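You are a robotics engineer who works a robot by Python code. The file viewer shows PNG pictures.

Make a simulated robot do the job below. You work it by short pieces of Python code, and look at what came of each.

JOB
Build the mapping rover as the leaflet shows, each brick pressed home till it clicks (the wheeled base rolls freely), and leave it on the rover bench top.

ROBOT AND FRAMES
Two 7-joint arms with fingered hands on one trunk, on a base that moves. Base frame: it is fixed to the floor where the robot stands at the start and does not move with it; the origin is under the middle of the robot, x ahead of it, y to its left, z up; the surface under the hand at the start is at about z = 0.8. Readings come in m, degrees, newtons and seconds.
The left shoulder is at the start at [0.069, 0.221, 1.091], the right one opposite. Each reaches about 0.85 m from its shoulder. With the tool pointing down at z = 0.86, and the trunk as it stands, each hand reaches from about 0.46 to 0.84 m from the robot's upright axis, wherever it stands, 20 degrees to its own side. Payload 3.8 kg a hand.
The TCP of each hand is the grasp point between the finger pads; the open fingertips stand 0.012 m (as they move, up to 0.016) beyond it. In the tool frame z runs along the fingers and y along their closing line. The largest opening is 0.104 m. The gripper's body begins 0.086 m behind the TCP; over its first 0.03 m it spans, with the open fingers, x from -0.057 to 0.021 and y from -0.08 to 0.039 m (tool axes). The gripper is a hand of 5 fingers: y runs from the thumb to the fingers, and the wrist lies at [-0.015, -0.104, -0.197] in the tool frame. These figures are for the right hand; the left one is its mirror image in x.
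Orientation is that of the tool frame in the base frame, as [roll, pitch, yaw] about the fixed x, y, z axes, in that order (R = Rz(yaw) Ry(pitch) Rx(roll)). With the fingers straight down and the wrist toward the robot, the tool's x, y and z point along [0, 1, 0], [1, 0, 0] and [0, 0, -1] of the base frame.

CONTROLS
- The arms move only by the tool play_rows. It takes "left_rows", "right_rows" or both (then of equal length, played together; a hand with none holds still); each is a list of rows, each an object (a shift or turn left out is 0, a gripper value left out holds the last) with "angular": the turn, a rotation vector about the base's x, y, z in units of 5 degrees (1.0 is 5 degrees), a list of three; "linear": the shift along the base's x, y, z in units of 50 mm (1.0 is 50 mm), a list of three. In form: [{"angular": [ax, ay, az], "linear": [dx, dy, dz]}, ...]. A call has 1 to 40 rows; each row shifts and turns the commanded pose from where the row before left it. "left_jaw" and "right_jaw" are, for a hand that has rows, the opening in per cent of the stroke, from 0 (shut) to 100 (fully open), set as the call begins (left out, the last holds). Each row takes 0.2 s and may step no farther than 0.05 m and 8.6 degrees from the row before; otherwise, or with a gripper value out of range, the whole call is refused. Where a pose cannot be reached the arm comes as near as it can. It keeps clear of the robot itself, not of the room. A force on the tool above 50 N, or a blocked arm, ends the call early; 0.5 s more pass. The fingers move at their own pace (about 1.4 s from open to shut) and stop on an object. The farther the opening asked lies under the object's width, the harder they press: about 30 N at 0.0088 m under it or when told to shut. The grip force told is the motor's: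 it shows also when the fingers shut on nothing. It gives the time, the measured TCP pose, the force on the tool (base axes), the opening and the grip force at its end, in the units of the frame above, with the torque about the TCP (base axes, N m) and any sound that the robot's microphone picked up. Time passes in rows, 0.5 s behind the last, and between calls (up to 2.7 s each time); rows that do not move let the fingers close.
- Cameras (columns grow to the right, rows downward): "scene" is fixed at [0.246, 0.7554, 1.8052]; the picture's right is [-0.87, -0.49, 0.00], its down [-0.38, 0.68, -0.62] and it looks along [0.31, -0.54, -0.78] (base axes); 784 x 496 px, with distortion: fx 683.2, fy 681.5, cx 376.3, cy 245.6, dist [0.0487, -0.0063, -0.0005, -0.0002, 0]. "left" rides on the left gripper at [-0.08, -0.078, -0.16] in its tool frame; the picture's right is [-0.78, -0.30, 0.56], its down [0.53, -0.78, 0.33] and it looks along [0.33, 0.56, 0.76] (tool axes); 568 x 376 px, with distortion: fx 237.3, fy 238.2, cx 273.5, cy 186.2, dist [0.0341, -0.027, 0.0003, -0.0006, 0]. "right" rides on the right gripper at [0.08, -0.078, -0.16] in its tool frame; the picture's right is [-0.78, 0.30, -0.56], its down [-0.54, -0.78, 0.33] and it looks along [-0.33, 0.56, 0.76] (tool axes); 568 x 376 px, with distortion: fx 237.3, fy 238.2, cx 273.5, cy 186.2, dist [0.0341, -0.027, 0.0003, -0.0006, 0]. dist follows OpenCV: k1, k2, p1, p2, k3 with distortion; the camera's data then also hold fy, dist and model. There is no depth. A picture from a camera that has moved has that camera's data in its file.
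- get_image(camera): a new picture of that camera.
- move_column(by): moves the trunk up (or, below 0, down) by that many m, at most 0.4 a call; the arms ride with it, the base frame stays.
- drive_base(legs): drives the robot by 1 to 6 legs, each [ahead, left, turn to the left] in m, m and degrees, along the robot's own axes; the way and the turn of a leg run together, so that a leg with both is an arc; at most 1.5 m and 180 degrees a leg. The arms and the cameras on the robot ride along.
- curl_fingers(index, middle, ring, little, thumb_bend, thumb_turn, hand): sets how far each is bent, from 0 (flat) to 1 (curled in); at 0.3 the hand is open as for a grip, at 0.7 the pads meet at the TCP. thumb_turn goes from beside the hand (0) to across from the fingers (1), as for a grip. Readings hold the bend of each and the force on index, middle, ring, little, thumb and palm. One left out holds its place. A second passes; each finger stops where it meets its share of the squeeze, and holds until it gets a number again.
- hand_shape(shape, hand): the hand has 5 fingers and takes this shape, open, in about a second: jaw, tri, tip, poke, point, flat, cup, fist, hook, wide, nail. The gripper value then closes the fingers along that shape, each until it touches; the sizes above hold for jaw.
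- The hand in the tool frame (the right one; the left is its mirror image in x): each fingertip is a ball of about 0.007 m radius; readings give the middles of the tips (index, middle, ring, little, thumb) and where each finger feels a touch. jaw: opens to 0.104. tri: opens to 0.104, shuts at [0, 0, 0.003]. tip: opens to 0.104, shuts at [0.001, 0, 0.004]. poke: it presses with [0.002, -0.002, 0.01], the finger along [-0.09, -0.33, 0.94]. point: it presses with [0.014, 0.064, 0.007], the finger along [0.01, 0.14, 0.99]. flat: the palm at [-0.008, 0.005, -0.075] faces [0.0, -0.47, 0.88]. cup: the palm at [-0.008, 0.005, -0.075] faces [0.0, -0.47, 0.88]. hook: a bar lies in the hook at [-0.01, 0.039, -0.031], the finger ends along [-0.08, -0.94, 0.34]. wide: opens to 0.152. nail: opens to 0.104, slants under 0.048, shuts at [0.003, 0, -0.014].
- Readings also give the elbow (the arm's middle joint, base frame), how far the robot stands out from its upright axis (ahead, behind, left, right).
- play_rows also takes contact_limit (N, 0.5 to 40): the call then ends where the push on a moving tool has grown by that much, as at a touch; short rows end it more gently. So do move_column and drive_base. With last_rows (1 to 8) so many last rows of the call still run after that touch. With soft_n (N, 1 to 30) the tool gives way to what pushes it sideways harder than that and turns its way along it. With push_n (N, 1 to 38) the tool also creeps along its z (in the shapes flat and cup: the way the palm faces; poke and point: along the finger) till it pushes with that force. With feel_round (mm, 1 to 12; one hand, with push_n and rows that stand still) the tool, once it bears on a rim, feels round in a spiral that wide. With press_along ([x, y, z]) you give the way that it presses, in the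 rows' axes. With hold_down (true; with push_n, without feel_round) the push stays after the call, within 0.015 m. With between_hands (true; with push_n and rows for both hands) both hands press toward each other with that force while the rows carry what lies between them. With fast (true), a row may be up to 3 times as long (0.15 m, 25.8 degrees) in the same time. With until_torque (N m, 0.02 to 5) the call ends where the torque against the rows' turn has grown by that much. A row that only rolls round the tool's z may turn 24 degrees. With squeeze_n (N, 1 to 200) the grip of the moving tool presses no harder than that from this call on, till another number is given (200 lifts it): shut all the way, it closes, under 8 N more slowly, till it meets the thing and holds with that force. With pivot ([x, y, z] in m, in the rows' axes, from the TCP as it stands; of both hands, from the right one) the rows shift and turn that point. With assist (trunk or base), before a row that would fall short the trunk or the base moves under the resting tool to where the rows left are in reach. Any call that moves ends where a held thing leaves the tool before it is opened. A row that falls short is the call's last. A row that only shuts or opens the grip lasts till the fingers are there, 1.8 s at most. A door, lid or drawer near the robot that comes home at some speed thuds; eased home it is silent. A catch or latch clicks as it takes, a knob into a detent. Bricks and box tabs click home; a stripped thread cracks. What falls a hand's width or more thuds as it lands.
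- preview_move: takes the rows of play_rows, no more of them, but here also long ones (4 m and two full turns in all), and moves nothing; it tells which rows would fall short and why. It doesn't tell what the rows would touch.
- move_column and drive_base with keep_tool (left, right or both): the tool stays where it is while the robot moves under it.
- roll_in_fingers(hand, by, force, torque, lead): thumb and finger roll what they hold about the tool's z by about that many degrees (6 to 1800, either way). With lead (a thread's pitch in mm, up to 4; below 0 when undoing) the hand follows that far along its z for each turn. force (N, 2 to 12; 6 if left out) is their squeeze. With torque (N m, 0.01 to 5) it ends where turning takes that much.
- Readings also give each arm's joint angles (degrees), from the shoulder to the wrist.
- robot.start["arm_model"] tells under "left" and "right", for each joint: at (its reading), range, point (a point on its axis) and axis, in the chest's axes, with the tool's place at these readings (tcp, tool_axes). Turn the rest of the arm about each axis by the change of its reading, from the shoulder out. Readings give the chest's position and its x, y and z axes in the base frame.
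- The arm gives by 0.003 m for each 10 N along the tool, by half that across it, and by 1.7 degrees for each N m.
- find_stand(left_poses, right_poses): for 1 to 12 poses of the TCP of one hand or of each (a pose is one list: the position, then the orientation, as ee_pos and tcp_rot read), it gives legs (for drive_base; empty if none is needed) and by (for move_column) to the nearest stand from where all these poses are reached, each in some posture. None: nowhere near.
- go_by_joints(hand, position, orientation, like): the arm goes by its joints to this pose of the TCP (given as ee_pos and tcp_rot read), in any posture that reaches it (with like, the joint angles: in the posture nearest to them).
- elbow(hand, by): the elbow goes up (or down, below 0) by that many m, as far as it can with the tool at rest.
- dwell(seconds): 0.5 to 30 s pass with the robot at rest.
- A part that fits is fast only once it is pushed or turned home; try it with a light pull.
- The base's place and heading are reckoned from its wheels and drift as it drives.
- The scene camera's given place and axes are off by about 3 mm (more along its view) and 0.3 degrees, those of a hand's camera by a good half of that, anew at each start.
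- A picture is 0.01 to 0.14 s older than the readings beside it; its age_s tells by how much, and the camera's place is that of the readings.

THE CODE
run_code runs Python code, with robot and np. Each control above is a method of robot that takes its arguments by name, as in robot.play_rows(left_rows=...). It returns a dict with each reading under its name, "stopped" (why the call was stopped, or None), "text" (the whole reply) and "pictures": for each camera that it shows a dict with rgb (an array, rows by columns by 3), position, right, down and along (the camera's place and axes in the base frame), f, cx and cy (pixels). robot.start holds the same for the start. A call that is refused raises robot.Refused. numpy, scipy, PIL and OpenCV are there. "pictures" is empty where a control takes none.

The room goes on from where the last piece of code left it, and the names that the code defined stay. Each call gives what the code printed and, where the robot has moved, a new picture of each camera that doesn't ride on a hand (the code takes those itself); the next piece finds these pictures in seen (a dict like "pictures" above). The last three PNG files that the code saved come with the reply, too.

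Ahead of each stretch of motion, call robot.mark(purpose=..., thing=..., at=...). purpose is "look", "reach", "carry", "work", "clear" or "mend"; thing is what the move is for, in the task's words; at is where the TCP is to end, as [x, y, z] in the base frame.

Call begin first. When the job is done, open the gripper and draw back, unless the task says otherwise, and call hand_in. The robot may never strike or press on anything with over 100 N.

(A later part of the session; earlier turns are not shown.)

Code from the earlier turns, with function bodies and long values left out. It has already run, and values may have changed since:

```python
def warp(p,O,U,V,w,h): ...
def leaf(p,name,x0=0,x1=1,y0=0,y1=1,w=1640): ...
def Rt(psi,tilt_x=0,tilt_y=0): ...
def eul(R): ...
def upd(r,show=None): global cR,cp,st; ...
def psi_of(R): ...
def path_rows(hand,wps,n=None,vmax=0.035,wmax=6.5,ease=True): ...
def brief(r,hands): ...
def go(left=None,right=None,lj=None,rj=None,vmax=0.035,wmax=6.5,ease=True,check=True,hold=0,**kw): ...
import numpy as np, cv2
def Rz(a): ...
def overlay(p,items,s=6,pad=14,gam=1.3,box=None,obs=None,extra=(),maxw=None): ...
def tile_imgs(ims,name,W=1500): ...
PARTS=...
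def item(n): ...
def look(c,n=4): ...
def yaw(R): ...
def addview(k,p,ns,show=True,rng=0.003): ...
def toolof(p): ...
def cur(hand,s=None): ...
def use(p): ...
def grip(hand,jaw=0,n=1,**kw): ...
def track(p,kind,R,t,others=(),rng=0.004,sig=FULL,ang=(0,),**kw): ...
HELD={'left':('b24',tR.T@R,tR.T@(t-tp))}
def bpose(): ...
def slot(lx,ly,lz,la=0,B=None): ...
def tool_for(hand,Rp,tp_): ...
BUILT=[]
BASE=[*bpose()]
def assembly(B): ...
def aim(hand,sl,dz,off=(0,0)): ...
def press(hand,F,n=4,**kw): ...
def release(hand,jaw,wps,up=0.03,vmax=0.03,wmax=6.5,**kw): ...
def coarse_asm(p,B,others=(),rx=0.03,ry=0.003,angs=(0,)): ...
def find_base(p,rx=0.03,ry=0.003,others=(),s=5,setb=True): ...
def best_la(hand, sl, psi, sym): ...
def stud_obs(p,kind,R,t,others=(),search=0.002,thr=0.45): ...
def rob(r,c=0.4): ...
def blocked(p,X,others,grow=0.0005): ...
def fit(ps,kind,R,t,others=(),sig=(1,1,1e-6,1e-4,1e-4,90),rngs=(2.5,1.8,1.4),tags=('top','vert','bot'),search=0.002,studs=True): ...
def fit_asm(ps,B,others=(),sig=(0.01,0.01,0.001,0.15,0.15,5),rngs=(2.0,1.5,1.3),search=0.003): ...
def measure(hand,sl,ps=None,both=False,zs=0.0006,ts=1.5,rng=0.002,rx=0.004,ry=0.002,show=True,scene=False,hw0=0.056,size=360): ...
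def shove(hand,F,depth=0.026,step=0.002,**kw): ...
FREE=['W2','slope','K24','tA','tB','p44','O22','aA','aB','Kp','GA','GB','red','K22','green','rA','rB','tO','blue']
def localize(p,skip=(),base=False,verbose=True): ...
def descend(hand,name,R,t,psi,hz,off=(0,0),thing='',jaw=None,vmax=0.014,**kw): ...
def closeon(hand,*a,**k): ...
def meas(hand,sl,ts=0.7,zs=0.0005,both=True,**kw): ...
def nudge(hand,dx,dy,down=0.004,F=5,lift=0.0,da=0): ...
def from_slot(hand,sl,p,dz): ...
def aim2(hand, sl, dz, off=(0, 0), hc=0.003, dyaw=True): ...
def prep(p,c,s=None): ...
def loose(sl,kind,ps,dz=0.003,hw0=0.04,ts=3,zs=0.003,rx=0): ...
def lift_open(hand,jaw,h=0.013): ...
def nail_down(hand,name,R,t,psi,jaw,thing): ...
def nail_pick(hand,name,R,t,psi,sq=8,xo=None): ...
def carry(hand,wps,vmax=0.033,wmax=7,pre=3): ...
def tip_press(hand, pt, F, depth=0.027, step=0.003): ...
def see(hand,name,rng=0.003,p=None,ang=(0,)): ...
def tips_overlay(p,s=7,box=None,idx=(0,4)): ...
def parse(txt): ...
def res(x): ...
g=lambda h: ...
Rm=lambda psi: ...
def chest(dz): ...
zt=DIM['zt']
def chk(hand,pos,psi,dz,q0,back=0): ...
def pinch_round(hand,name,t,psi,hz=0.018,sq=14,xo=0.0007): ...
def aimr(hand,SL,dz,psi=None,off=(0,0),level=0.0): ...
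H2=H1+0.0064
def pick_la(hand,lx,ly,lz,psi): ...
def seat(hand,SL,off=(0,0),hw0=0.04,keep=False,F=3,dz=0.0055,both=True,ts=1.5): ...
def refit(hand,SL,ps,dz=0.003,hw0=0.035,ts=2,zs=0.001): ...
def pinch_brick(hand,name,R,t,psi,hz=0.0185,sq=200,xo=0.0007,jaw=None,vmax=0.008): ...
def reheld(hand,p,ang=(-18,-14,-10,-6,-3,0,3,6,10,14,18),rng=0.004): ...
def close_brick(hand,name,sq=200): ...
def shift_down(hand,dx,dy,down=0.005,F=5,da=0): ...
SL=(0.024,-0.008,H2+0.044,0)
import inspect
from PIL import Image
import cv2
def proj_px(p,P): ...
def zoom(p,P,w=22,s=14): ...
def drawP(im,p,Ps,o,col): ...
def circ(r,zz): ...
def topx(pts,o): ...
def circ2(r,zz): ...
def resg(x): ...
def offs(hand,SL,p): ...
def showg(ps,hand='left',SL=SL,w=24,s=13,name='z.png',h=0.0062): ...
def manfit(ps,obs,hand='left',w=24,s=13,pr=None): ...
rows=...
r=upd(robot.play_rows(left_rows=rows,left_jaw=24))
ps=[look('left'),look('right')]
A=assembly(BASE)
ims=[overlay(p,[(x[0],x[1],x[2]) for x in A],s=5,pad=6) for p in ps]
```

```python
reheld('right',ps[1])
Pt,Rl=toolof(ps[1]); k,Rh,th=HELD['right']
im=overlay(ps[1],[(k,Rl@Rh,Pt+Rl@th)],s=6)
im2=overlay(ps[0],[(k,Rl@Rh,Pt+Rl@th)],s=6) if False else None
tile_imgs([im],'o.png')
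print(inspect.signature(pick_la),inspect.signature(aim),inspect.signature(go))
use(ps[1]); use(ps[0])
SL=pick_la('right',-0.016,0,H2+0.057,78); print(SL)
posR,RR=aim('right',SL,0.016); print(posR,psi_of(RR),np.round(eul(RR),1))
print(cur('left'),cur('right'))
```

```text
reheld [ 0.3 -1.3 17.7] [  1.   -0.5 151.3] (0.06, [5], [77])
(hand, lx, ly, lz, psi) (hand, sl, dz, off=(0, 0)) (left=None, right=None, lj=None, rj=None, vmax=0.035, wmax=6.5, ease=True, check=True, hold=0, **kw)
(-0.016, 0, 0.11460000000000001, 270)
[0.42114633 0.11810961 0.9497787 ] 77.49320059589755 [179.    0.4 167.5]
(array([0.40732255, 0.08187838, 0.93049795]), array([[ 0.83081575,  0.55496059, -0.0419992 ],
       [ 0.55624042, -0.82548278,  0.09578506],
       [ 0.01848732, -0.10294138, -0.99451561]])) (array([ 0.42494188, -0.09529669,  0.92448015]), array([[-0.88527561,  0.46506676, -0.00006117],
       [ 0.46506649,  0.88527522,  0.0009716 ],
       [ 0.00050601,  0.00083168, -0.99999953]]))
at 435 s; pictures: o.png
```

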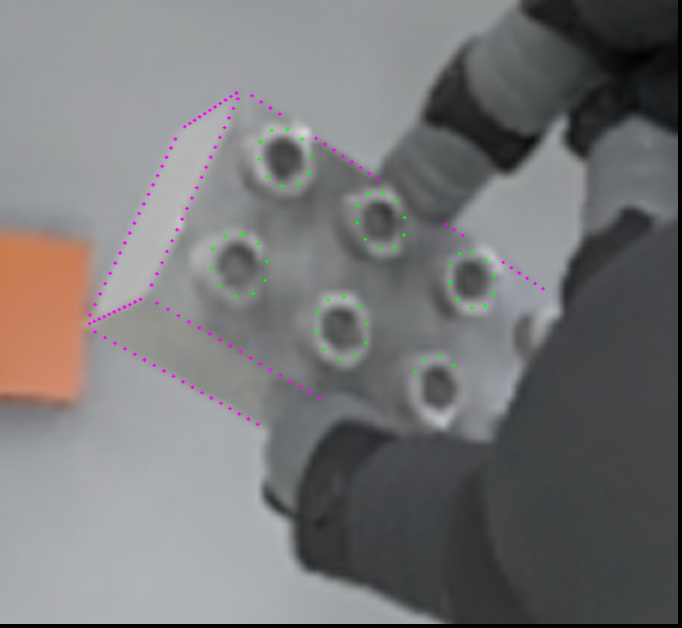

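```python
tA_=np.array([PARTS['rA'][1],PARTS['rA'][2],zt])
posR,RR=aim('right',SL,0.014)
Lw=[(np.array([0.409,0.115,0.958]),Rt(-60)),(np.array([0.428,0.29,0.935]),Rt(-77)),(tA_+[0,0,0.058],Rt(-85))]
Rw=[(np.array([0.424,-0.06,0.945]),Rt(65)),(np.array([0.422,0.06,0.957]),Rt(74)),(posR,RR)]
robot.mark(purpose='carry',thing='white 2x4 brick (right hand); left hand reaches for a black round brick',at=[float(x) for x in posR])
r=go(left=Lw,right=Rw)
robot.mark(purpose='reach',thing='black round brick',at=[float(x) for x in tA_+[0,0,0.0185]])
r=upd(robot.hand_shape(shape='tip',hand='left')); brief(r,['left'])
p,R,t,im=see('left','rA',rng=0.004); print(t)
tile_imgs([im],'o.png')
```

```text
t=437.6 stopped=None
 left pos [0.4321, 0.3793, 0.8622] rot [179.9, -0.1, 5.4] psi -84.6 F [0.6, -0.8, 0.0] T [0.01, 0.0, 0.01] open 0.0252 grip 0.0 ff [0.0, 0.0, 0.0, 0.0, 0.1, 0.0]
   tips [[-0.0024, 0.0196, -0.0143], [0.0093, -0.0041, -0.0475], [-0.0017, -0.0196, -0.0154]] q [20, 56, -6, 87, 94, -93, -81]
 right pos [0.4211, 0.1213, 0.9486] rot [178.9, 0.6, 167.3] psi 77.3 F [0.1, -0.3, -0.7] T [0.0, 0.01, 0.02] open 0.026 grip 14.0 ff [13.8, 0.0, 0.1, 0.0, 13.9, 0.1]
   tips [[-0.0005, 0.0187, 0.0045], [-0.0075, -0.0017, -0.0597], [-0.0009, -0.0206, 0.0028]] q [76, 20, -75, 102, 73, -63, 0]
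  >> right_touch: [[-0.0006, 0.0153, 0.004], -, -, -, [-0.0013, -0.0156, 0.0034]]
  >> left joints allow a turn about the tool's z of: [110.0, -160.0]
  >> right joints allow a turn about the tool's z of: [170.0, -120.0]
t=438.5 stopped=None
 left pos [0.4323, 0.3793, 0.862] rot [-180.0, -0.1, 5.4] psi -84.6 F [0.1, 0.5, -0.3] T [-0.04, -0.02, 0.02] open 0.099 grip 0.1 ff [0.1, 0.0, 0.1, 0.0, 0.0, 0.1]
   tips [[-0.0003, 0.0581, 0.0032], [0.0093, -0.0041, -0.0475], [-0.0013, -0.0579, 0.0024]] q [20, 56, -6, 87, 94, -93, -81]
  >> right_touch: [[-0.0007, 0.0147, 0.0043], -, -, -, [0.0005, -0.0162, 0.0028]]
localize: nothing
rA shift [-0.6 -0.3] 0.0 (0.15, [1], [38]) in tool [ 1.   0.2 59.3] psi -84.6
[0.43400333 0.37899516 0.80191544]
at 438 s; pictures: scene, o.png
```

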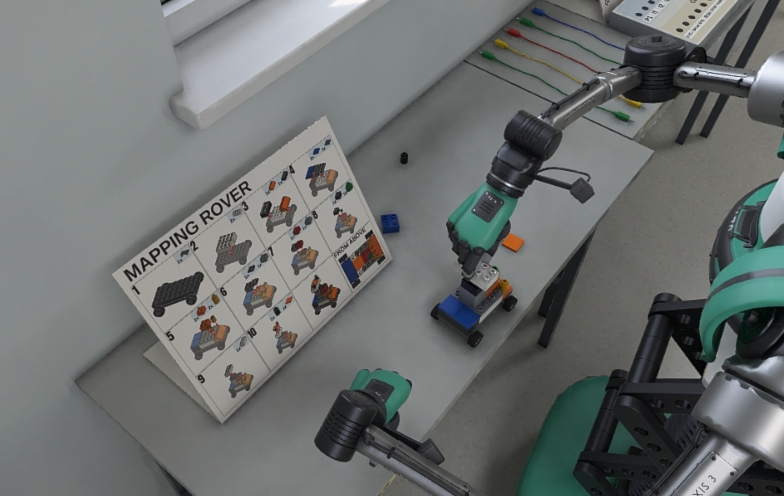

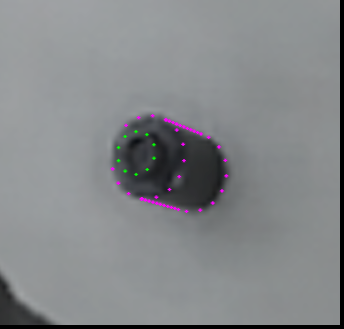

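```python
use(p)
r=go(left=[(t+[0,0,0.032],Rt(-85))],lj=32,vmax=0.012)
p=pinch_round('left','rA',t,-85,hz=0.0185)
```

```text
t=439.8 stopped=None
 left pos [0.4337, 0.3797, 0.8331] rot [179.9, -0.1, 4.8] psi -85.2 F [0.5, -0.1, -0.1] T [0.02, 0.0, -0.03] open 0.0366 grip 9.1 ff [0.1, 0.0, 0.0, 0.1, 0.0, 0.0]
   tips [[-0.0004, 0.0225, 0.0049], [0.009, -0.0044, -0.0479], [0.0001, -0.0251, 0.0031]] q [20, 54, -7, 84, 92, -91, -84]
  >> right_touch: [[-0.0004, 0.0154, 0.0039], -, -, -, [0.0001, -0.0173, 0.0027]]
  >> left joints allow a turn about the tool's z of: [110.0, -170.0]
t=440.9 stopped=None
 left pos [0.4362, 0.3805, 0.8221] rot [-179.6, 0.3, 4.8] psi -85.2 F [0.5, -0.6, 0.0] T [0.02, 0.02, 0.02] open 0.0307 grip 0.0 ff [0.1, 0.0, 0.0, 0.0, 0.0, 0.0]
   tips [[-0.0011, 0.024, 0.0035], [0.008, -0.0034, -0.0469], [0.0003, -0.0241, 0.0032]] q [21, 54, -9, 82, 90, -91, -85]
  >> right_touch: [[0.0001, 0.0152, 0.0041], -, -, -, [0.0013, -0.0165, 0.0033]]
  >> left joints allow a turn about the tool's z of: [110.0, -310.0]
localize: nothing
rA shift [-0.4  0.9] 0.0 (0.32, [1], [36]) in tool [-2.2  0.4 19.4] psi -85.2
t=442.4 stopped=None
 left pos [0.4347, 0.3797, 0.8201] rot [-179.6, 0.3, 4.8] psi -85.2 F [0.3, 0.6, 0.3] T [0.03, 0.0, 0.02] open 0.012 grip 14.5 ff [12.6, 0.0, 0.1, 0.1, 12.5, 0.0]
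   tips [[-0.0014, 0.0116, 0.0042], [0.0086, -0.0042, -0.0507], [-0.0007, -0.0113, 0.0027]] q [21, 54, -9, 82, 90, -90, -85]
  >> left_mean force: [0.06, -0.23, -0.04]
  >> left_touch: [[-0.0006, 0.0085, 0.004], -, -, -, [-0.0008, -0.0066, 0.0038]]
  >> right_mean force: [0.17, 0.03, 0.11]
  >> right_touch: [[0.0, 0.0156, 0.0037], -, -, -, [-0.0001, -0.0159, 0.003]]
  >> left joints allow a turn about the tool's z of: [110.0, -310.0]
localize: nothing
held [-1.7  0.3 18.9] [0.1 0.1 0. ] (0.16, [0], [18])
at 442 s; pictures: scene, o.png
```

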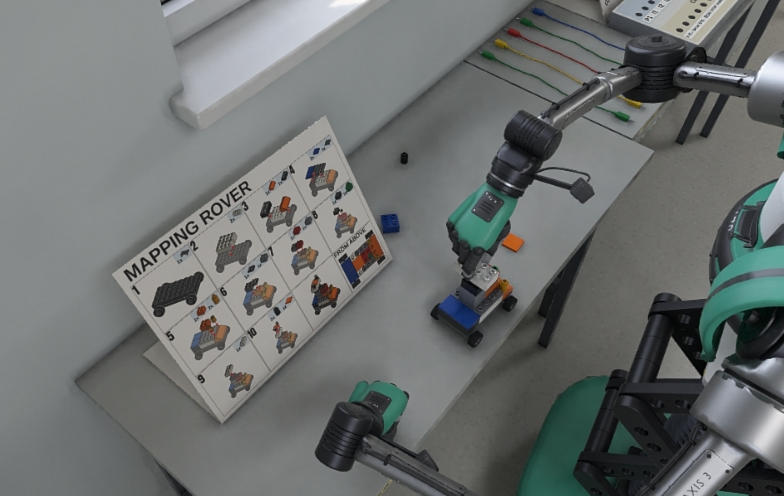

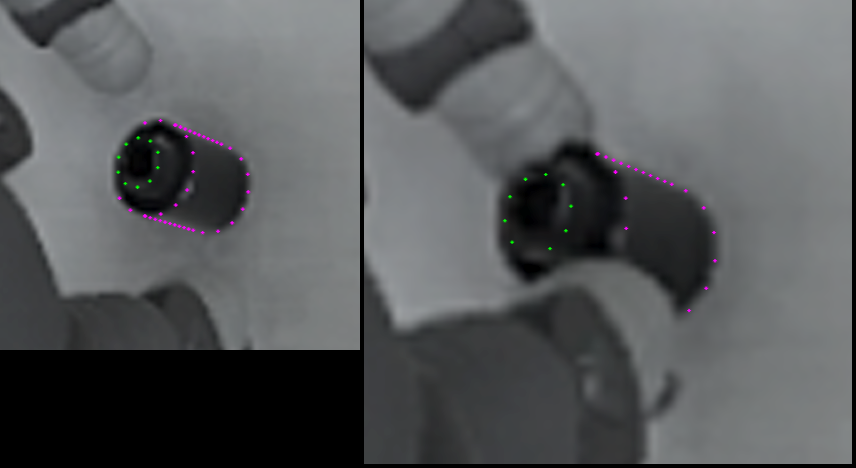

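```python
robot.mark(purpose='carry',thing='black round brick',at=[0.485,0.29,0.945])
c0,R0=cur('left')
r=go(left=[(c0+[0.001,-0.002,0.03],Rt(-85)),(np.array([0.485,0.29,0.945]),Rt(-92))])
ps=[look('right'),look('left')]
for q in ps: localize(q,verbose=False)
find_base(ps[0],0.004,0.002)
ps,e,ea=meas('right',SL,ts=1.5,zs=0.0006,rng=0,rx=0.001,hw0=0.04)
```

```text
t=444.3 stopped=None
 left pos [0.4823, 0.2915, 0.9435] rot [-179.9, 0.4, -1.9] psi -91.9 F [-0.5, 0.7, 0.1] T [0.01, -0.01, 0.0] open 0.012 grip 13.4 ff [12.4, 0.0, 0.0, 0.0, 12.4, 0.1]
   tips [[-0.0014, 0.0116, 0.0042], [0.0082, -0.0023, -0.0575], [-0.0007, -0.0113, 0.0027]] q [44, 46, -18, 86, 90, -103, -70]
  >> left_touch: [[-0.0004, 0.0083, 0.0041], -, -, -, [-0.0013, -0.0072, 0.0039]]
  >> right_touch: [[-0.0001, 0.0146, 0.004], -, -, -, [-0.0011, -0.0156, 0.0031]]
  >> left joints allow a turn about the tool's z of: [110.0, -140.0]
localize: nothing
localize: nothing
right base [415.6 102.1 804.3] [  -0.22   -0.2  -103.4 ] (0.11, 9, 734) moved [-0.3 -1.2  2.8]
localize: nothing
localize: nothing
held in tool [-0.51 -1.15 18.02] obs [(5, 78), (3, 89)] | base [[415.6, 102.1, 804.3], [417.1, 102.2, 803.0]] [  -0.27   -0.18 -103.42]
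OFF (rover axes, mm) [-2.2   1.13 14.14] deg [1.19 0.01 1.6 ] sd [0.17 0.14 0.19 0.26 0.39 0.22]
at 444 s; pictures: scene, a.png
```

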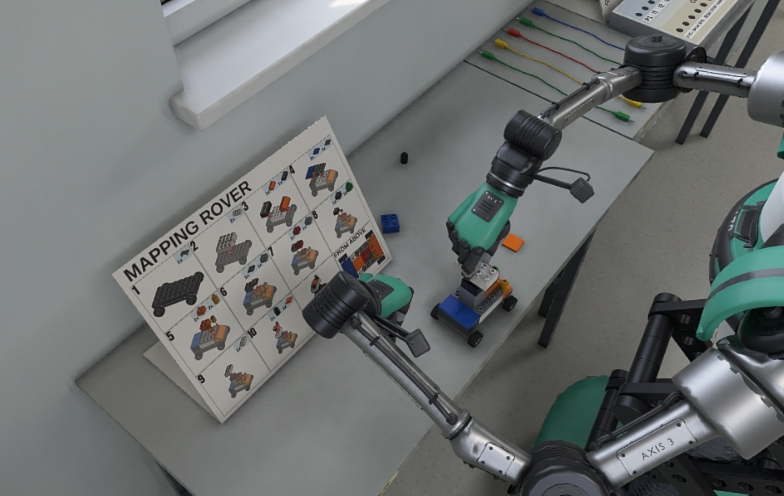

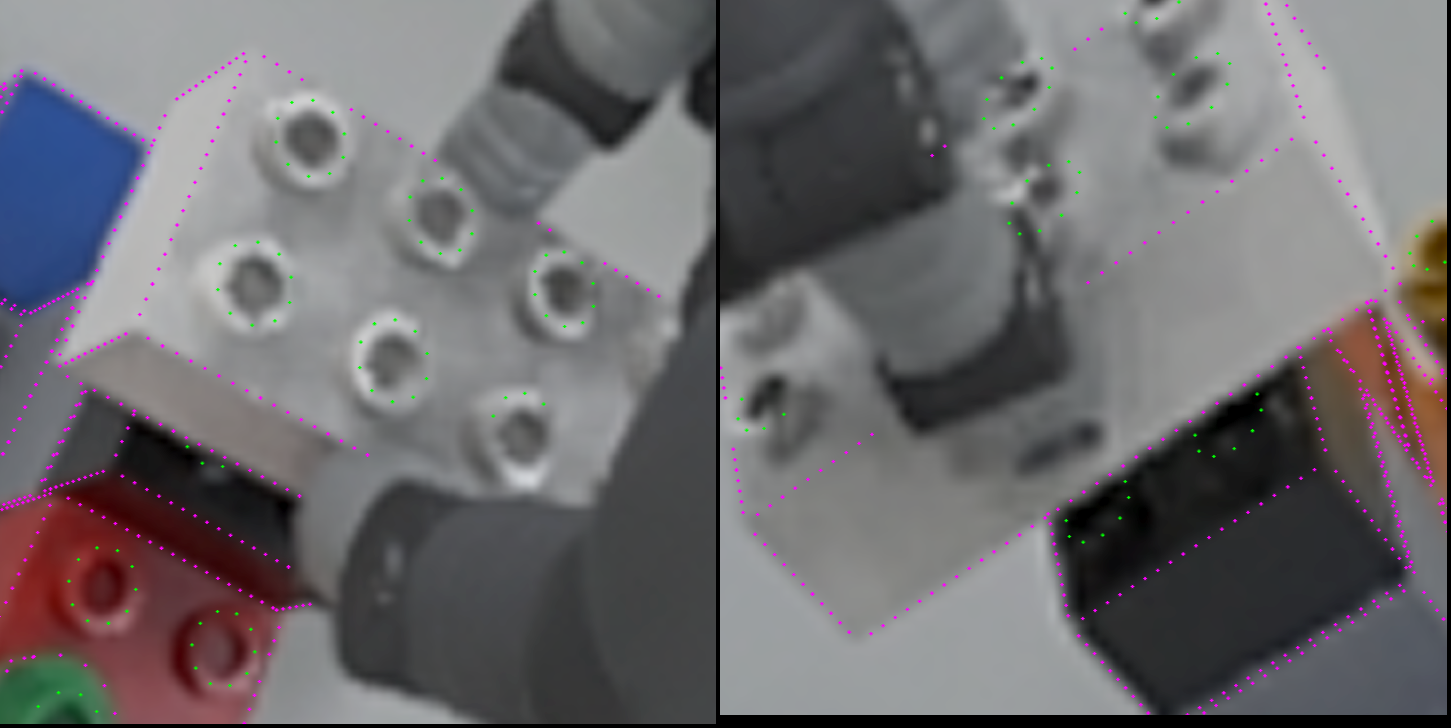

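```python
use(ps[0])
pos,Rr=aim('right',SL,0.0072)
robot.mark(purpose='carry',thing='white 2x4 brick',at=[float(x) for x in pos-[0,0,0.005]])
r=go(right=[(pos,Rr)],vmax=0.003,wmax=2)
ps,e,ea=meas('right',SL,ts=1.5,zs=0.0006,rng=0,rx=0.001,hw0=0.04)
```

```text
t=445.3 stopped=None
 right pos [0.4201, 0.1171, 0.9421] rot [178.8, -0.9, 165.8] psi 75.8 F [-0.5, 0.4, -0.6] T [-0.03, 0.01, -0.01] open 0.0257 grip 13.6 ff [13.7, 0.0, 0.0, 0.1, 13.6, 0.1]
   tips [[-0.0005, 0.0187, 0.0045], [-0.0075, -0.0017, -0.0597], [0.001, -0.022, 0.0026]] q [75, 21, -75, 102, 72, -62, 1]
  >> left_touch: [[-0.001, 0.0072, 0.0038], -, -, -, [-0.0008, -0.0071, 0.003]]
  >> right_touch: [[-0.0004, 0.0152, 0.0041], -, -, -, [0.0004, -0.0172, 0.003]]
  >> right joints allow a turn about the tool's z of: [170.0, -130.0]
localize: nothing
localize: nothing
held in tool [ 0.16 -1.18 18.06] obs [(5, 78), (2, 104)] | base [[414.8, 102.3, 803.6], [416.6, 102.6, 802.0]] [  -0.18   -0.15 -103.35]
OFF (rover axes, mm) [0.83 0.92 6.04] deg [-0.77  0.3  -1.73] sd [0.17 0.14 0.18 0.26 0.39 0.21]
at 445 s; pictures: scene, a.png
```

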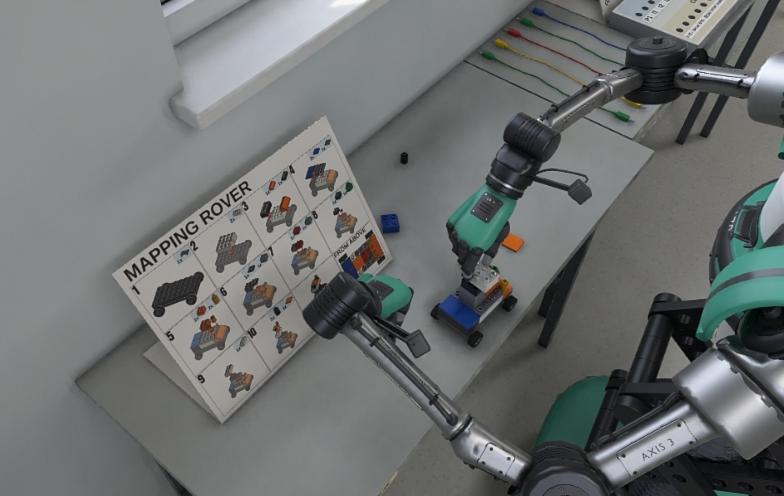

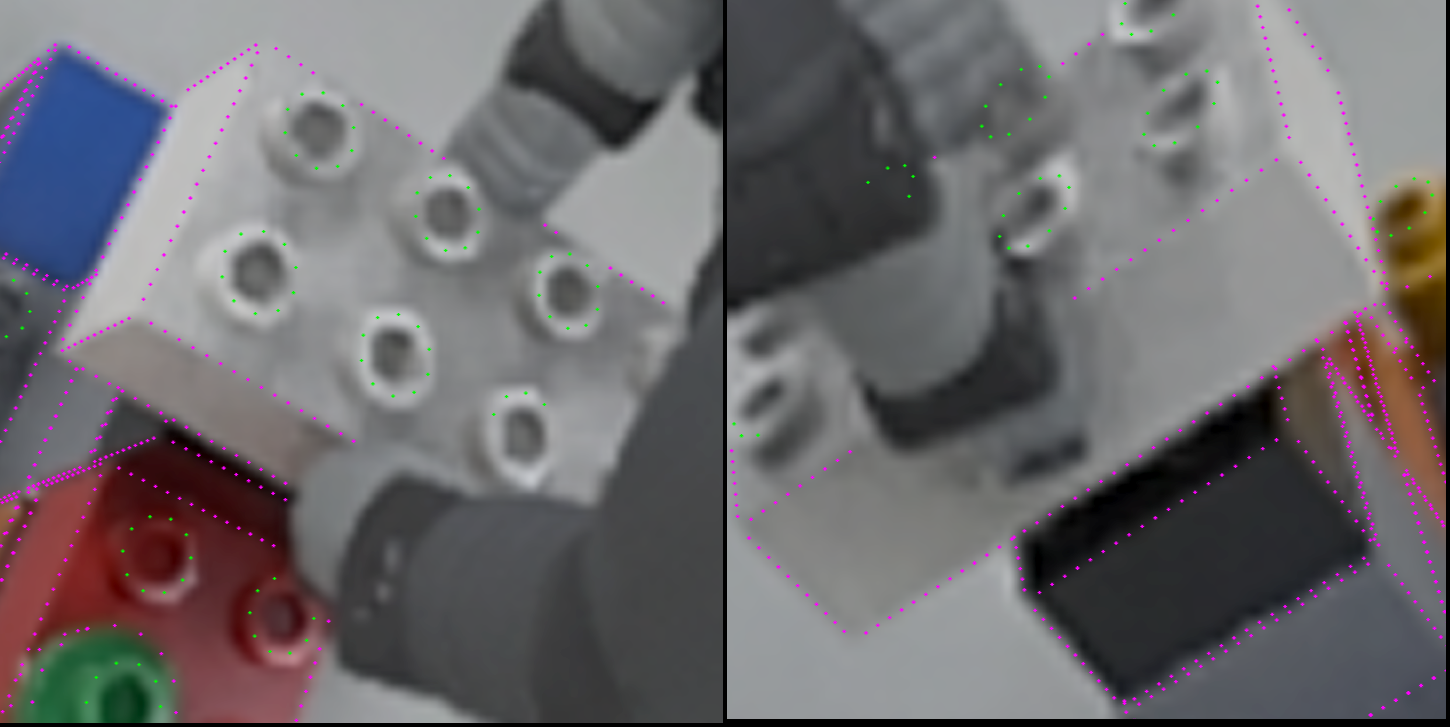

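```python
r=shift_down('right',-0.0007,-0.0008,down=0.006,F=4,da=1.2)
ps,e,ea=meas('right',SL,ts=1.5,zs=0.0006,rng=0,rx=0.002,hw0=0.04)
```

```text
t=447.1 stopped=None
 right pos [0.4197, 0.1192, 0.9379] rot [178.7, -0.8, 166.8] psi 76.8 F [-0.6, 0.0, 4.7] T [0.02, 0.02, -0.02] open 0.0263 grip 14.2 ff [14.2, 0.1, 0.1, 0.0, 14.2, 0.0]
   tips [[-0.0005, 0.0187, 0.0045], [-0.0075, -0.0017, -0.0597], [0.001, -0.022, 0.0026]] q [75, 21, -75, 101, 73, -62, -1]
  >> left_touch: [[-0.001, 0.0076, 0.0039], -, -, -, [-0.0013, -0.0068, 0.0023]]
  >> right_touch: [[0.0002, 0.0145, 0.0037], -, -, -, [0.0003, -0.0154, 0.0031]]
  >> right joints allow a turn about the tool's z of: [170.0, -120.0]
localize: nothing
localize: nothing
held in tool [ 0.05 -1.12 17.69] obs [(5, 78), (3, 105)] | base [[415.5, 102.9, 802.6], [416.8, 103.6, 802.4]] [  -0.23   -0.01 -103.26]
OFF (rover axes, mm) [0.28 0.02 3.17] deg [-0.46  0.02 -0.24] sd [0.17 0.13 0.18 0.26 0.4  0.21]
at 447 s; pictures: scene, a.png
```

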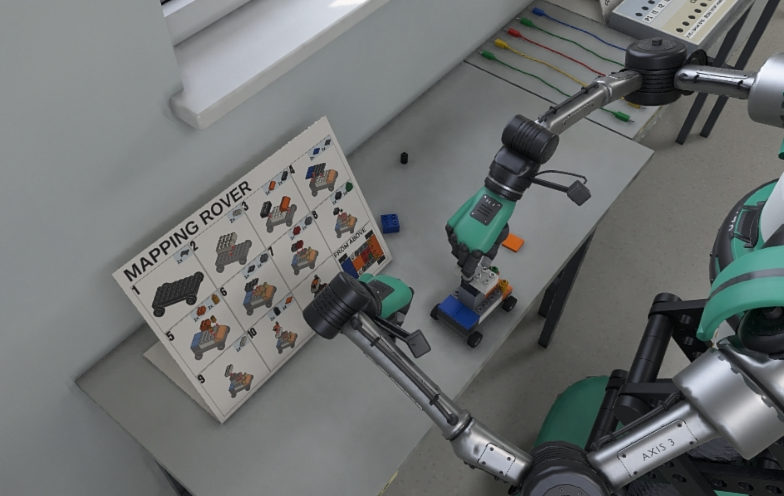

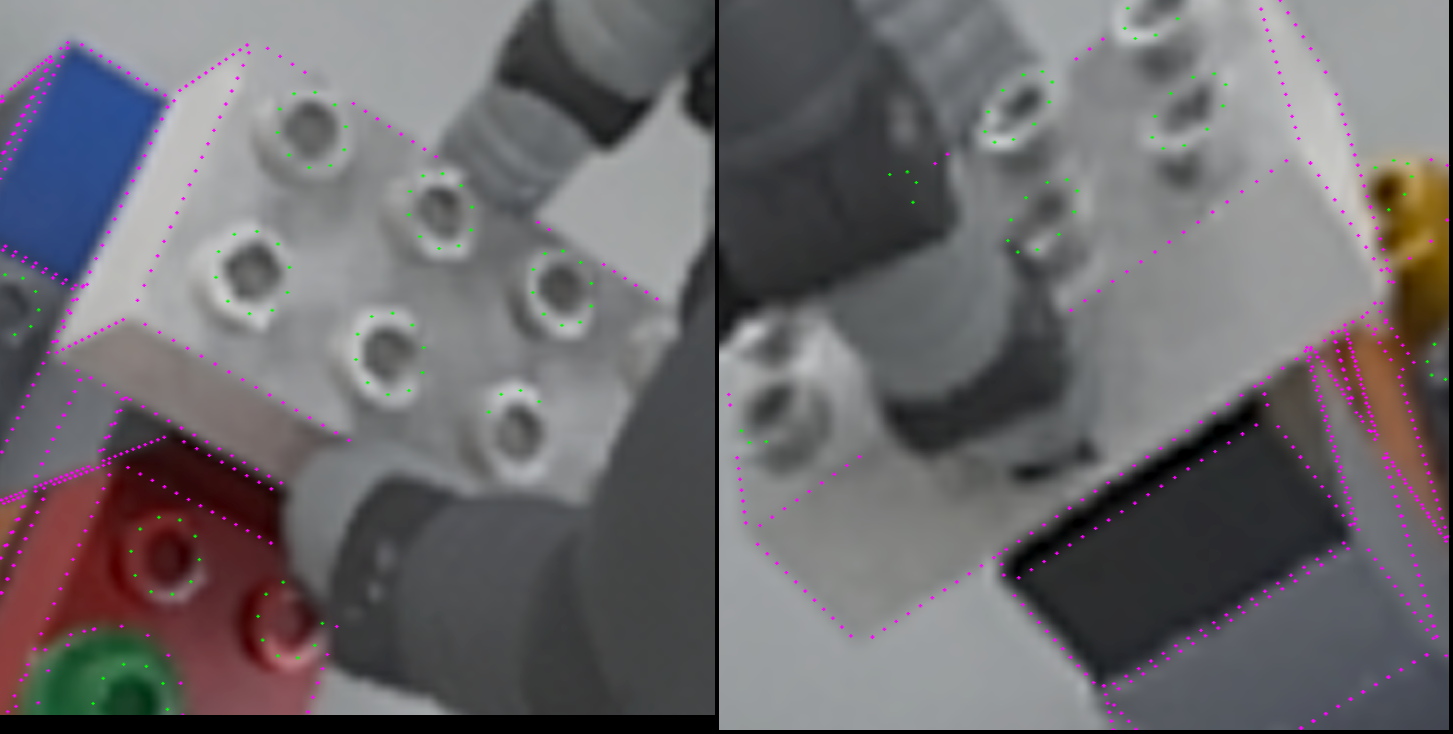

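```python
robot.mark(purpose='work',thing='white 2x4 brick',at=[0.4197,0.119,0.932])
r=shove('right',21,depth=0.024,step=0.002,squeeze_n=26,right_jaw=0)
ps,e,ea=meas('right',SL,ts=1.5,zs=0.003,rng=0,rx=0.003,hw0=0.04)
```

```text
t=449.7 stopped=stopped in row 10 (right hand): the force on the tool changed by as much as was asked; the commanded pose now lies on the row's line, as far along as the tool got
 right pos [0.4213, 0.1232, 0.9339] rot [177.9, -0.4, 166.7] psi 76.7 F [-0.1, 0.4, 1.8] T [-0.03, 0.01, -0.07] open 0.0233 grip 26.0 ff [26.4, 0.1, 0.0, 0.0, 26.3, 0.0]
   tips [[0.0008, 0.0187, 0.0042], [-0.0075, -0.0017, -0.0597], [-0.0005, -0.0195, 0.0029]] q [74, 21, -75, 101, 72, -61, -1]
  >> left_touch: [[-0.0009, 0.0084, 0.0044], -, -, -, [0.0003, -0.0062, 0.0029]]
  >> right_touch: [[0.0002, 0.0163, 0.0044], -, -, -, [-0.0001, -0.0153, 0.0031]]
  >> right joints allow a turn about the tool's z of: [170.0, -120.0]
  >> heard: click
  >> stopped in row 10 (right hand): the force on the tool changed by as much as was asked; the commanded pose now lies on the row's line, as far along as the tool got
localize: nothing
localize: nothing
held in tool [ 0.75 -0.93 16.68] obs [(5, 83), (4, 96)] | base [[417.1, 106.7, 803.5], [418.1, 107.4, 802.1]] [  -0.25   -0.07 -102.02]
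OFF (rover axes, mm) [ 0.37 -0.08  0.04] deg [-0.07 -0.77  0.14] sd [0.17 0.13 0.19 0.25 0.39 0.22]
at 450 s; pictures: scene, a.png
```

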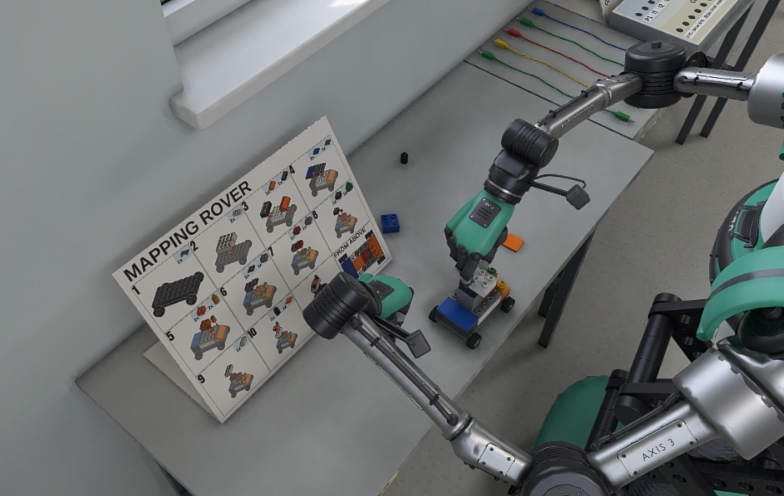

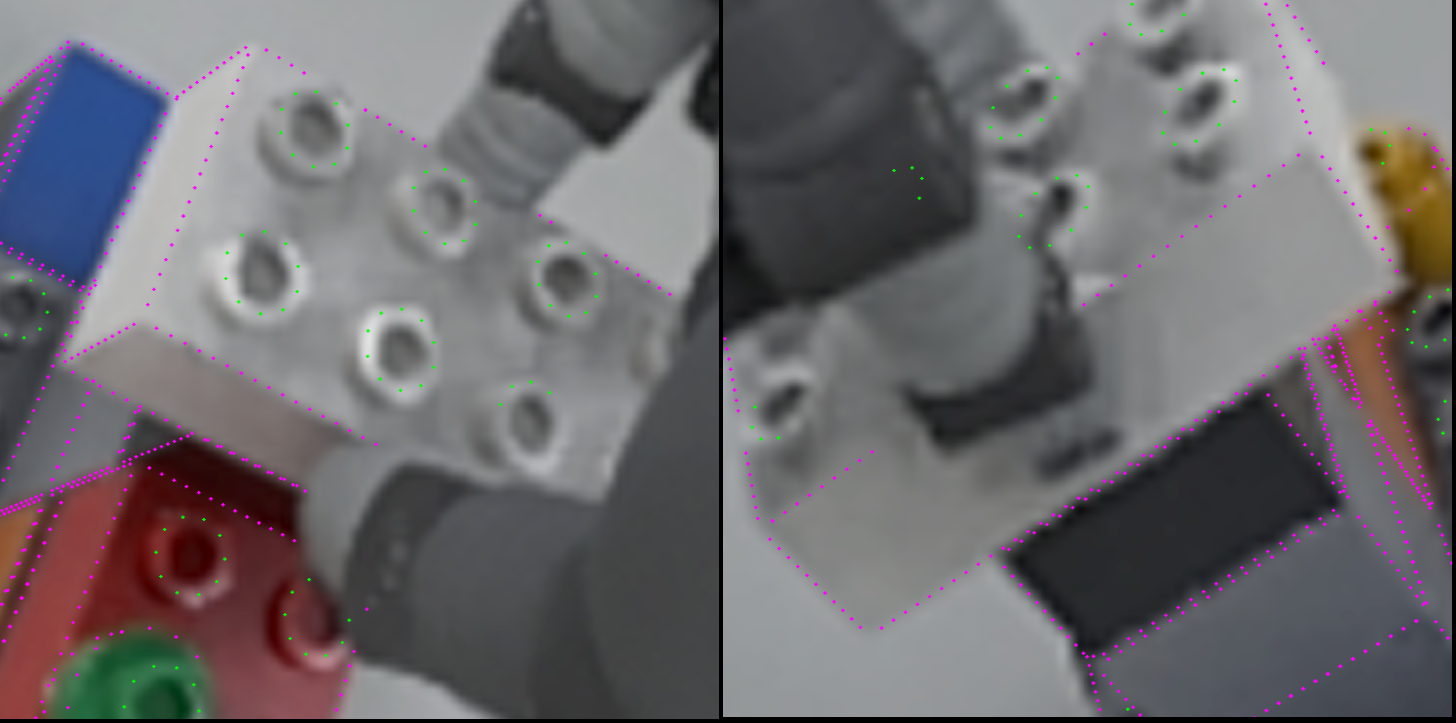

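```python
Image.fromarray(np.vstack([cv2.resize(p['rgb'],None,fx=2,fy=2,interpolation=cv2.INTER_CUBIC) for p in ps])).save('raw.png')
import os; print([f for f in os.listdir('.') if f.endswith('.png')], os.getcwd())
```

```text
['tS.png', 'r.png', 'tR.png', 'a.png', 'raw.png', 'tL.png', 'c.png', 's.png', 'scene.png', 'l.png', 'z.png', 'lL.png', 'left.png', 'lS.png', 'o.png', 'b.png', 'right.png'] /workdir/runs/start0
at 450 s; pictures: raw.png
```

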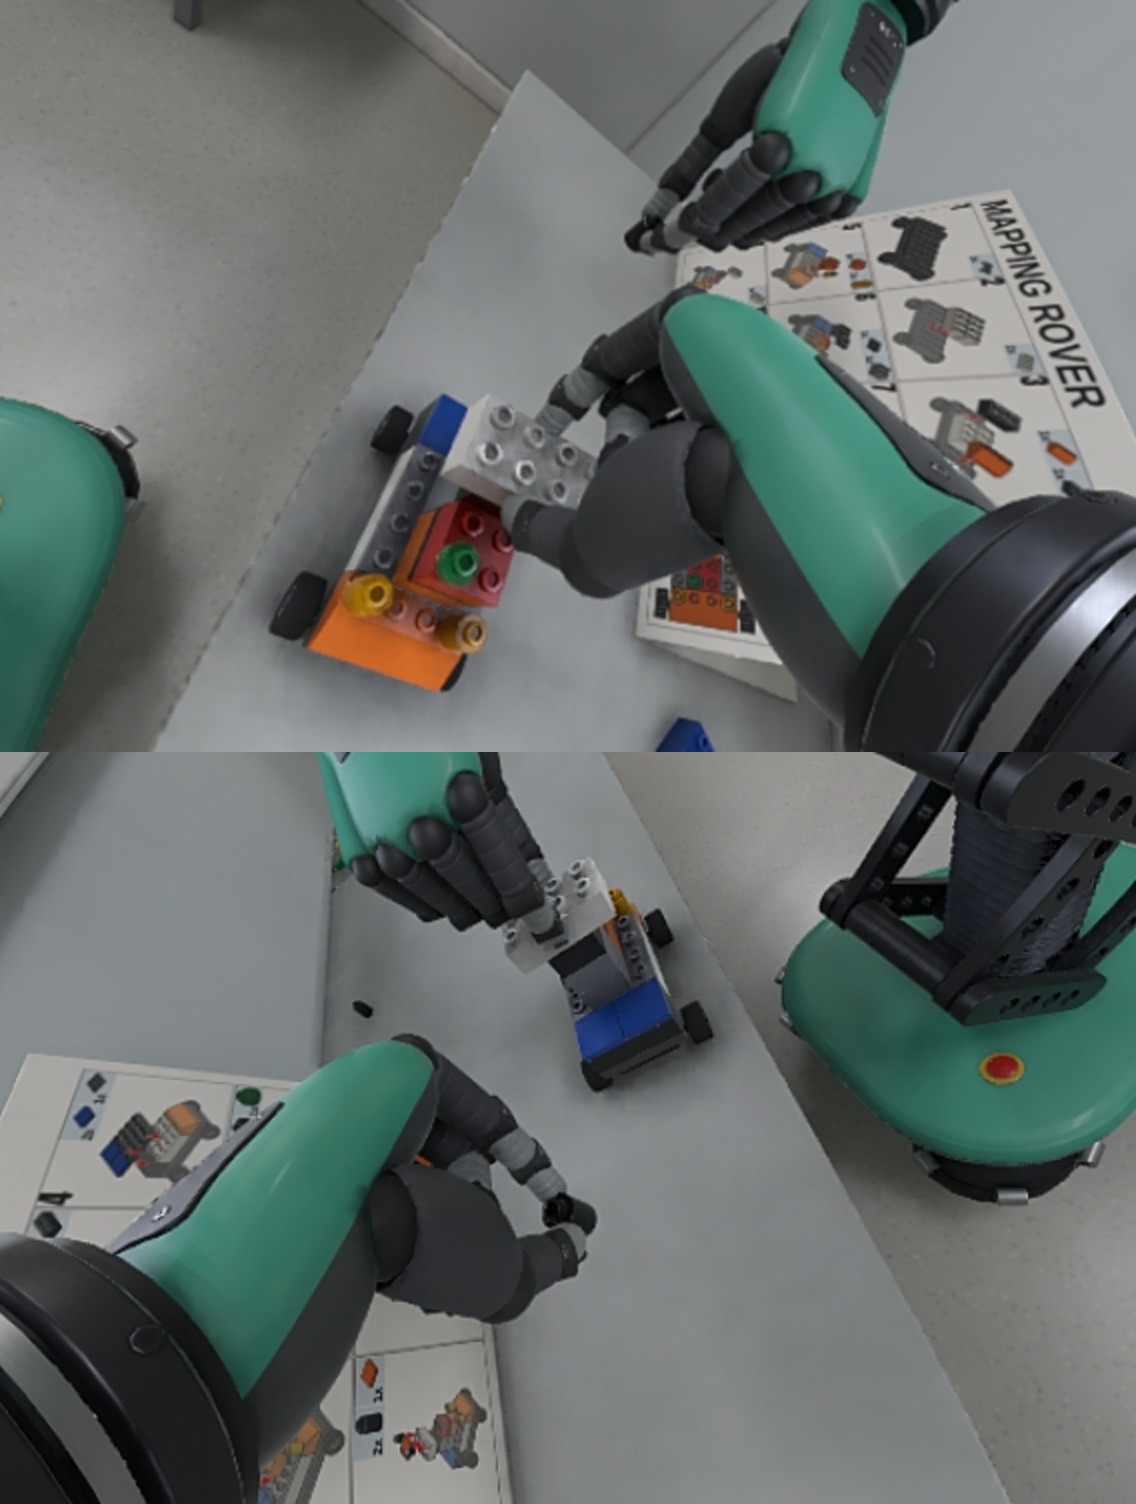

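View /workdir/runs/start0/lL.png

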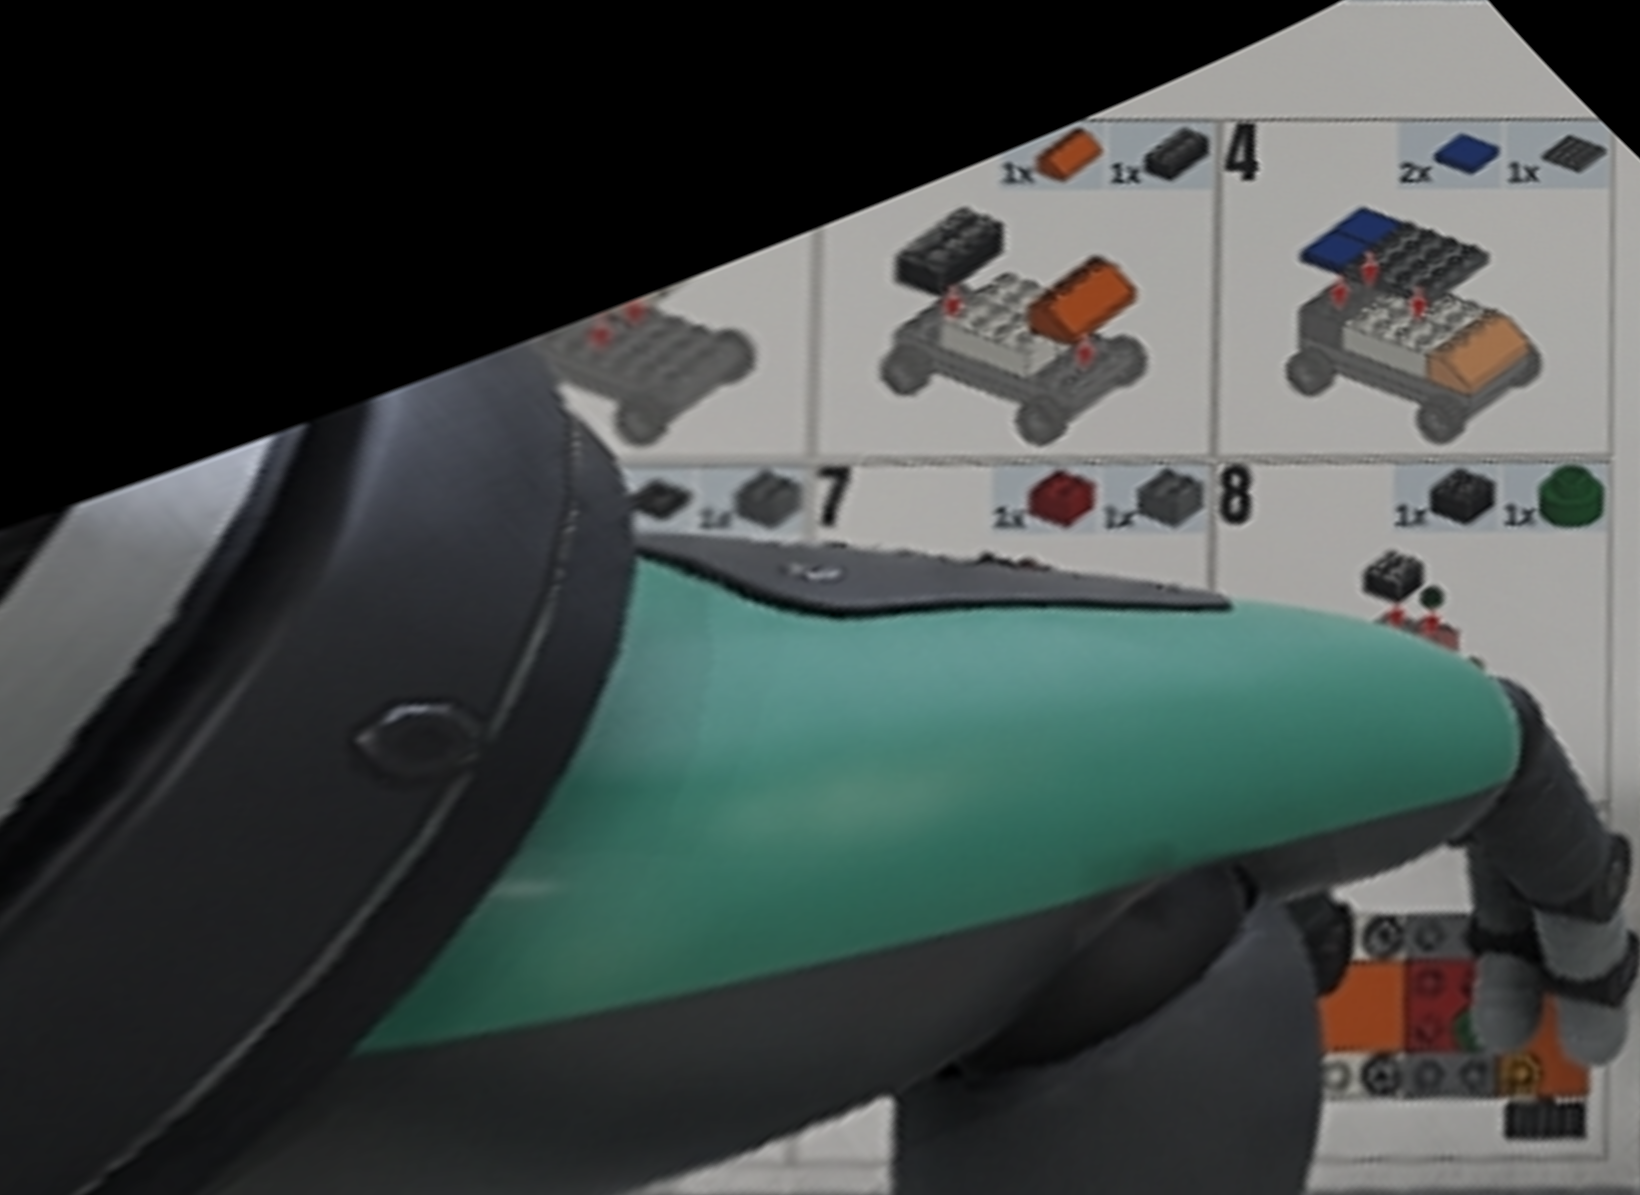

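```python
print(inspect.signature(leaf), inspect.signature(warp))
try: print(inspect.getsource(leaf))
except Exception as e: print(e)
kd,Rtile,ttile=item('tO'); print(ttile,yaw(Rtile))
c0,R0=cur('right')
for psi in (83.7,-6.3):
    wps=[(c0+[0,0,0.03],R0),(np.array([0.418,0.0,0.955]),Rt(78+(psi-78)*0.5)),(ttile+[0,0,0.05],Rt(psi)),(ttile+[0,0,-0.012],Rt(psi))]
    rows=path_rows('right',wps,None,0.035,6.5)
    print(psi,len(rows),robot.preview_move(right_rows=rows)['text'][:300])
```

```text
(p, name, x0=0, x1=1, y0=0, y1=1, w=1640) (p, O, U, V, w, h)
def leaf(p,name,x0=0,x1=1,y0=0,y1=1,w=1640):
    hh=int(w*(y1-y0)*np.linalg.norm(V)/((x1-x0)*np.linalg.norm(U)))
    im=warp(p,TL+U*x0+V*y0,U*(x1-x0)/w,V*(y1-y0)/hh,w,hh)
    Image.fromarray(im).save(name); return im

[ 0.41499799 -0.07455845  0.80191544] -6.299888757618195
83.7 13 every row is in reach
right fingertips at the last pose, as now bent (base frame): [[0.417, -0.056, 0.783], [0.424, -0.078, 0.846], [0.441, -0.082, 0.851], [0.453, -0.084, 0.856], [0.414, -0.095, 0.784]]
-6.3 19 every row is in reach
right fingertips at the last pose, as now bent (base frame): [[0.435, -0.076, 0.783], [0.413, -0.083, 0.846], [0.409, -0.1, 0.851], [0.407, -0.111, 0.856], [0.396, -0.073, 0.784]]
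at 450 s; pictures: scene
```

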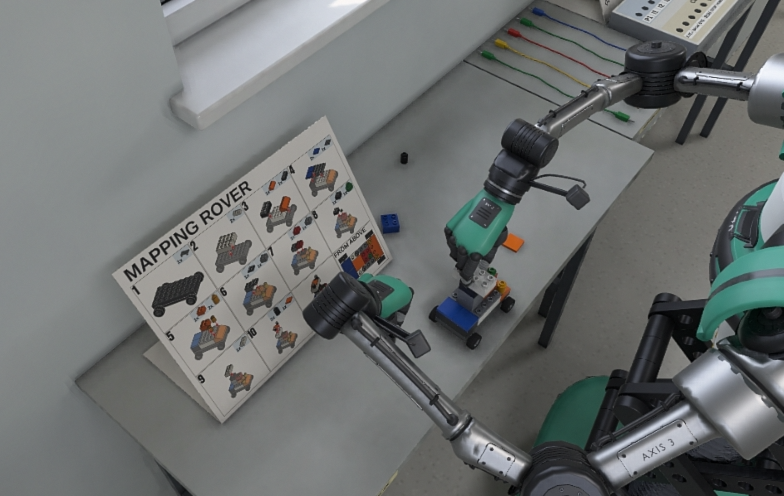

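```python
BUILT.append(('W2','b24',SL[0],SL[1],SL[2],SL[3])); HELD.pop('right',None)
use(ps[0])
robot.mark(purpose='clear',thing='white 2x4 brick',at=[0.418,0.0,0.955])
r=release('right',46,[(np.array([0.418,0.02,0.962]),Rt(80)),(ttile+[0,0.005,0.095],Rt(83)),(ttile+[0,0,0.045],Rt(83.7))],up=0.028,vmax=0.033)
robot.mark(purpose='reach',thing='orange tile',at=[float(ttile[0]),float(ttile[1]),0.795])
r=upd(robot.hand_shape(shape='nail',hand='right')); brief(r,['right'])
p,R,t,im=see('right','tO',rng=0.003,ang=(-3,0,3)); print(t,yaw(R))
tile_imgs([im],'o.png')
```

```text
t=454.3 stopped=None
 right pos [0.4153, -0.0736, 0.8445] rot [179.9, -0.1, 173.4] psi 83.4 F [-0.7, -0.3, 0.0] T [0.01, 0.01, 0.03] open 0.0475 grip 0.1 ff [0.1, 0.1, 0.0, 0.1, 0.0, 0.0]
   tips [[-0.0005, 0.031, 0.0044], [-0.0087, -0.0035, -0.0468], [-0.0003, -0.0316, 0.0038]] q [60, 52, -72, 110, 87, -55, -35]
  >> left_touch: [[-0.0026, 0.0081, 0.004], -, -, -, [-0.0022, -0.0069, 0.0035]]
  >> right joints allow a turn about the tool's z of: [120.0, -160.0]
t=455.2 stopped=None
 right pos [0.4153, -0.0736, 0.845] rot [179.8, -0.2, 173.2] psi 83.2 F [-0.5, -0.5, 0.6] T [-0.03, -0.01, -0.01] open 0.0951 grip 0.1 ff [0.0, 0.0, 0.1, 0.0, 0.1, 0.0]
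   tips [[0.0002, 0.0554, 0.004], [-0.0087, -0.0035, -0.0468], [0.0002, -0.0586, 0.0025]] q [60, 52, -72, 110, 87, -55, -35]
  >> left_touch: [[-0.003, 0.0083, 0.0034], -, -, -, [-0.0031, -0.0084, 0.0027]]
localize: nothing
tO shift [-0.2 -0.3] 0.3 (0.06, [0], [87]) in tool [ 1.2 -0.3 44.1] psi 83.4
[ 0.4148233  -0.07490251  0.80191544] -6.010706603716278
at 457 s; pictures: scene, o.png
```

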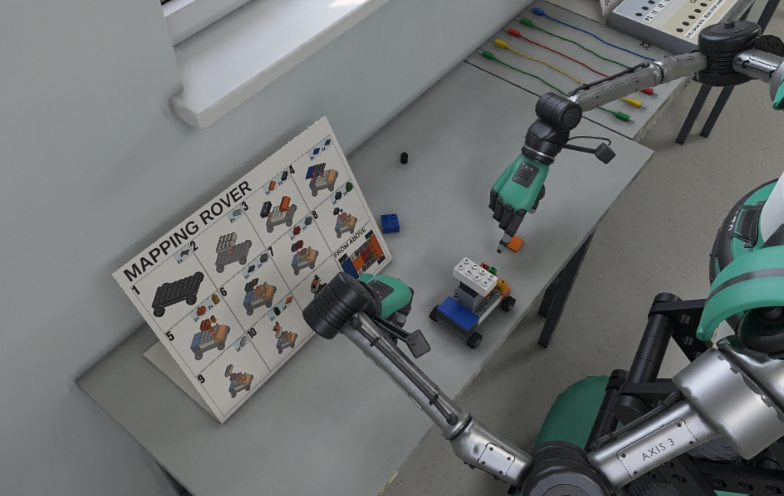

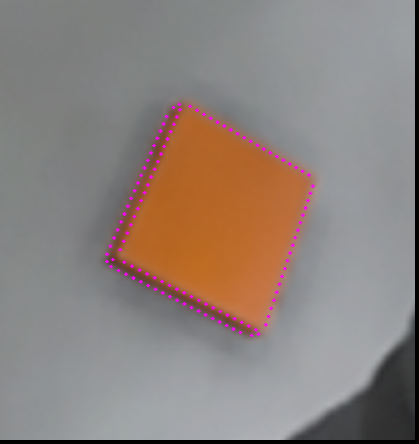

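```python
psi=yaw(R)+90
r=go(right=[(t+[0,0,0.024],Rt(psi)),(t+[0,0,0.006],Rt(psi))],rj=42,vmax=0.008,hold=1,squeeze_n=200)
p,R,t,im=see('right','tO',rng=0.002); print(t,yaw(R))
tile_imgs([im],'o.png')
```

```text
t=460.7 stopped=None
 right pos [0.4139, -0.0752, 0.8064] rot [-179.7, -0.6, 174.3] psi 84.3 F [0.6, -0.4, 0.6] T [0.0, 0.04, -0.01] open 0.044 grip 0.0 ff [0.0, 0.0, 0.0, 0.1, 0.0, 0.1]
   tips [[0.0008, 0.0292, -0.0146], [-0.0087, -0.0035, -0.0468], [0.0011, -0.0291, -0.0154]] q [57, 50, -74, 106, 86, -53, -39]
  >> left_touch: [[-0.0038, 0.008, 0.004], -, -, -, [-0.0027, -0.0083, 0.0039]]
  >> right joints allow a turn about the tool's z of: [130.0, -160.0]
localize: nothing
tO shift [-0.5 -0.7] 0.0 (0.09, [0], [74]) in tool [-1.3  1.3  5.6] psi 84.4
[ 0.41448359 -0.07528282  0.80191544] -6.285331444596872
at 461 s; pictures: scene, o.png
```

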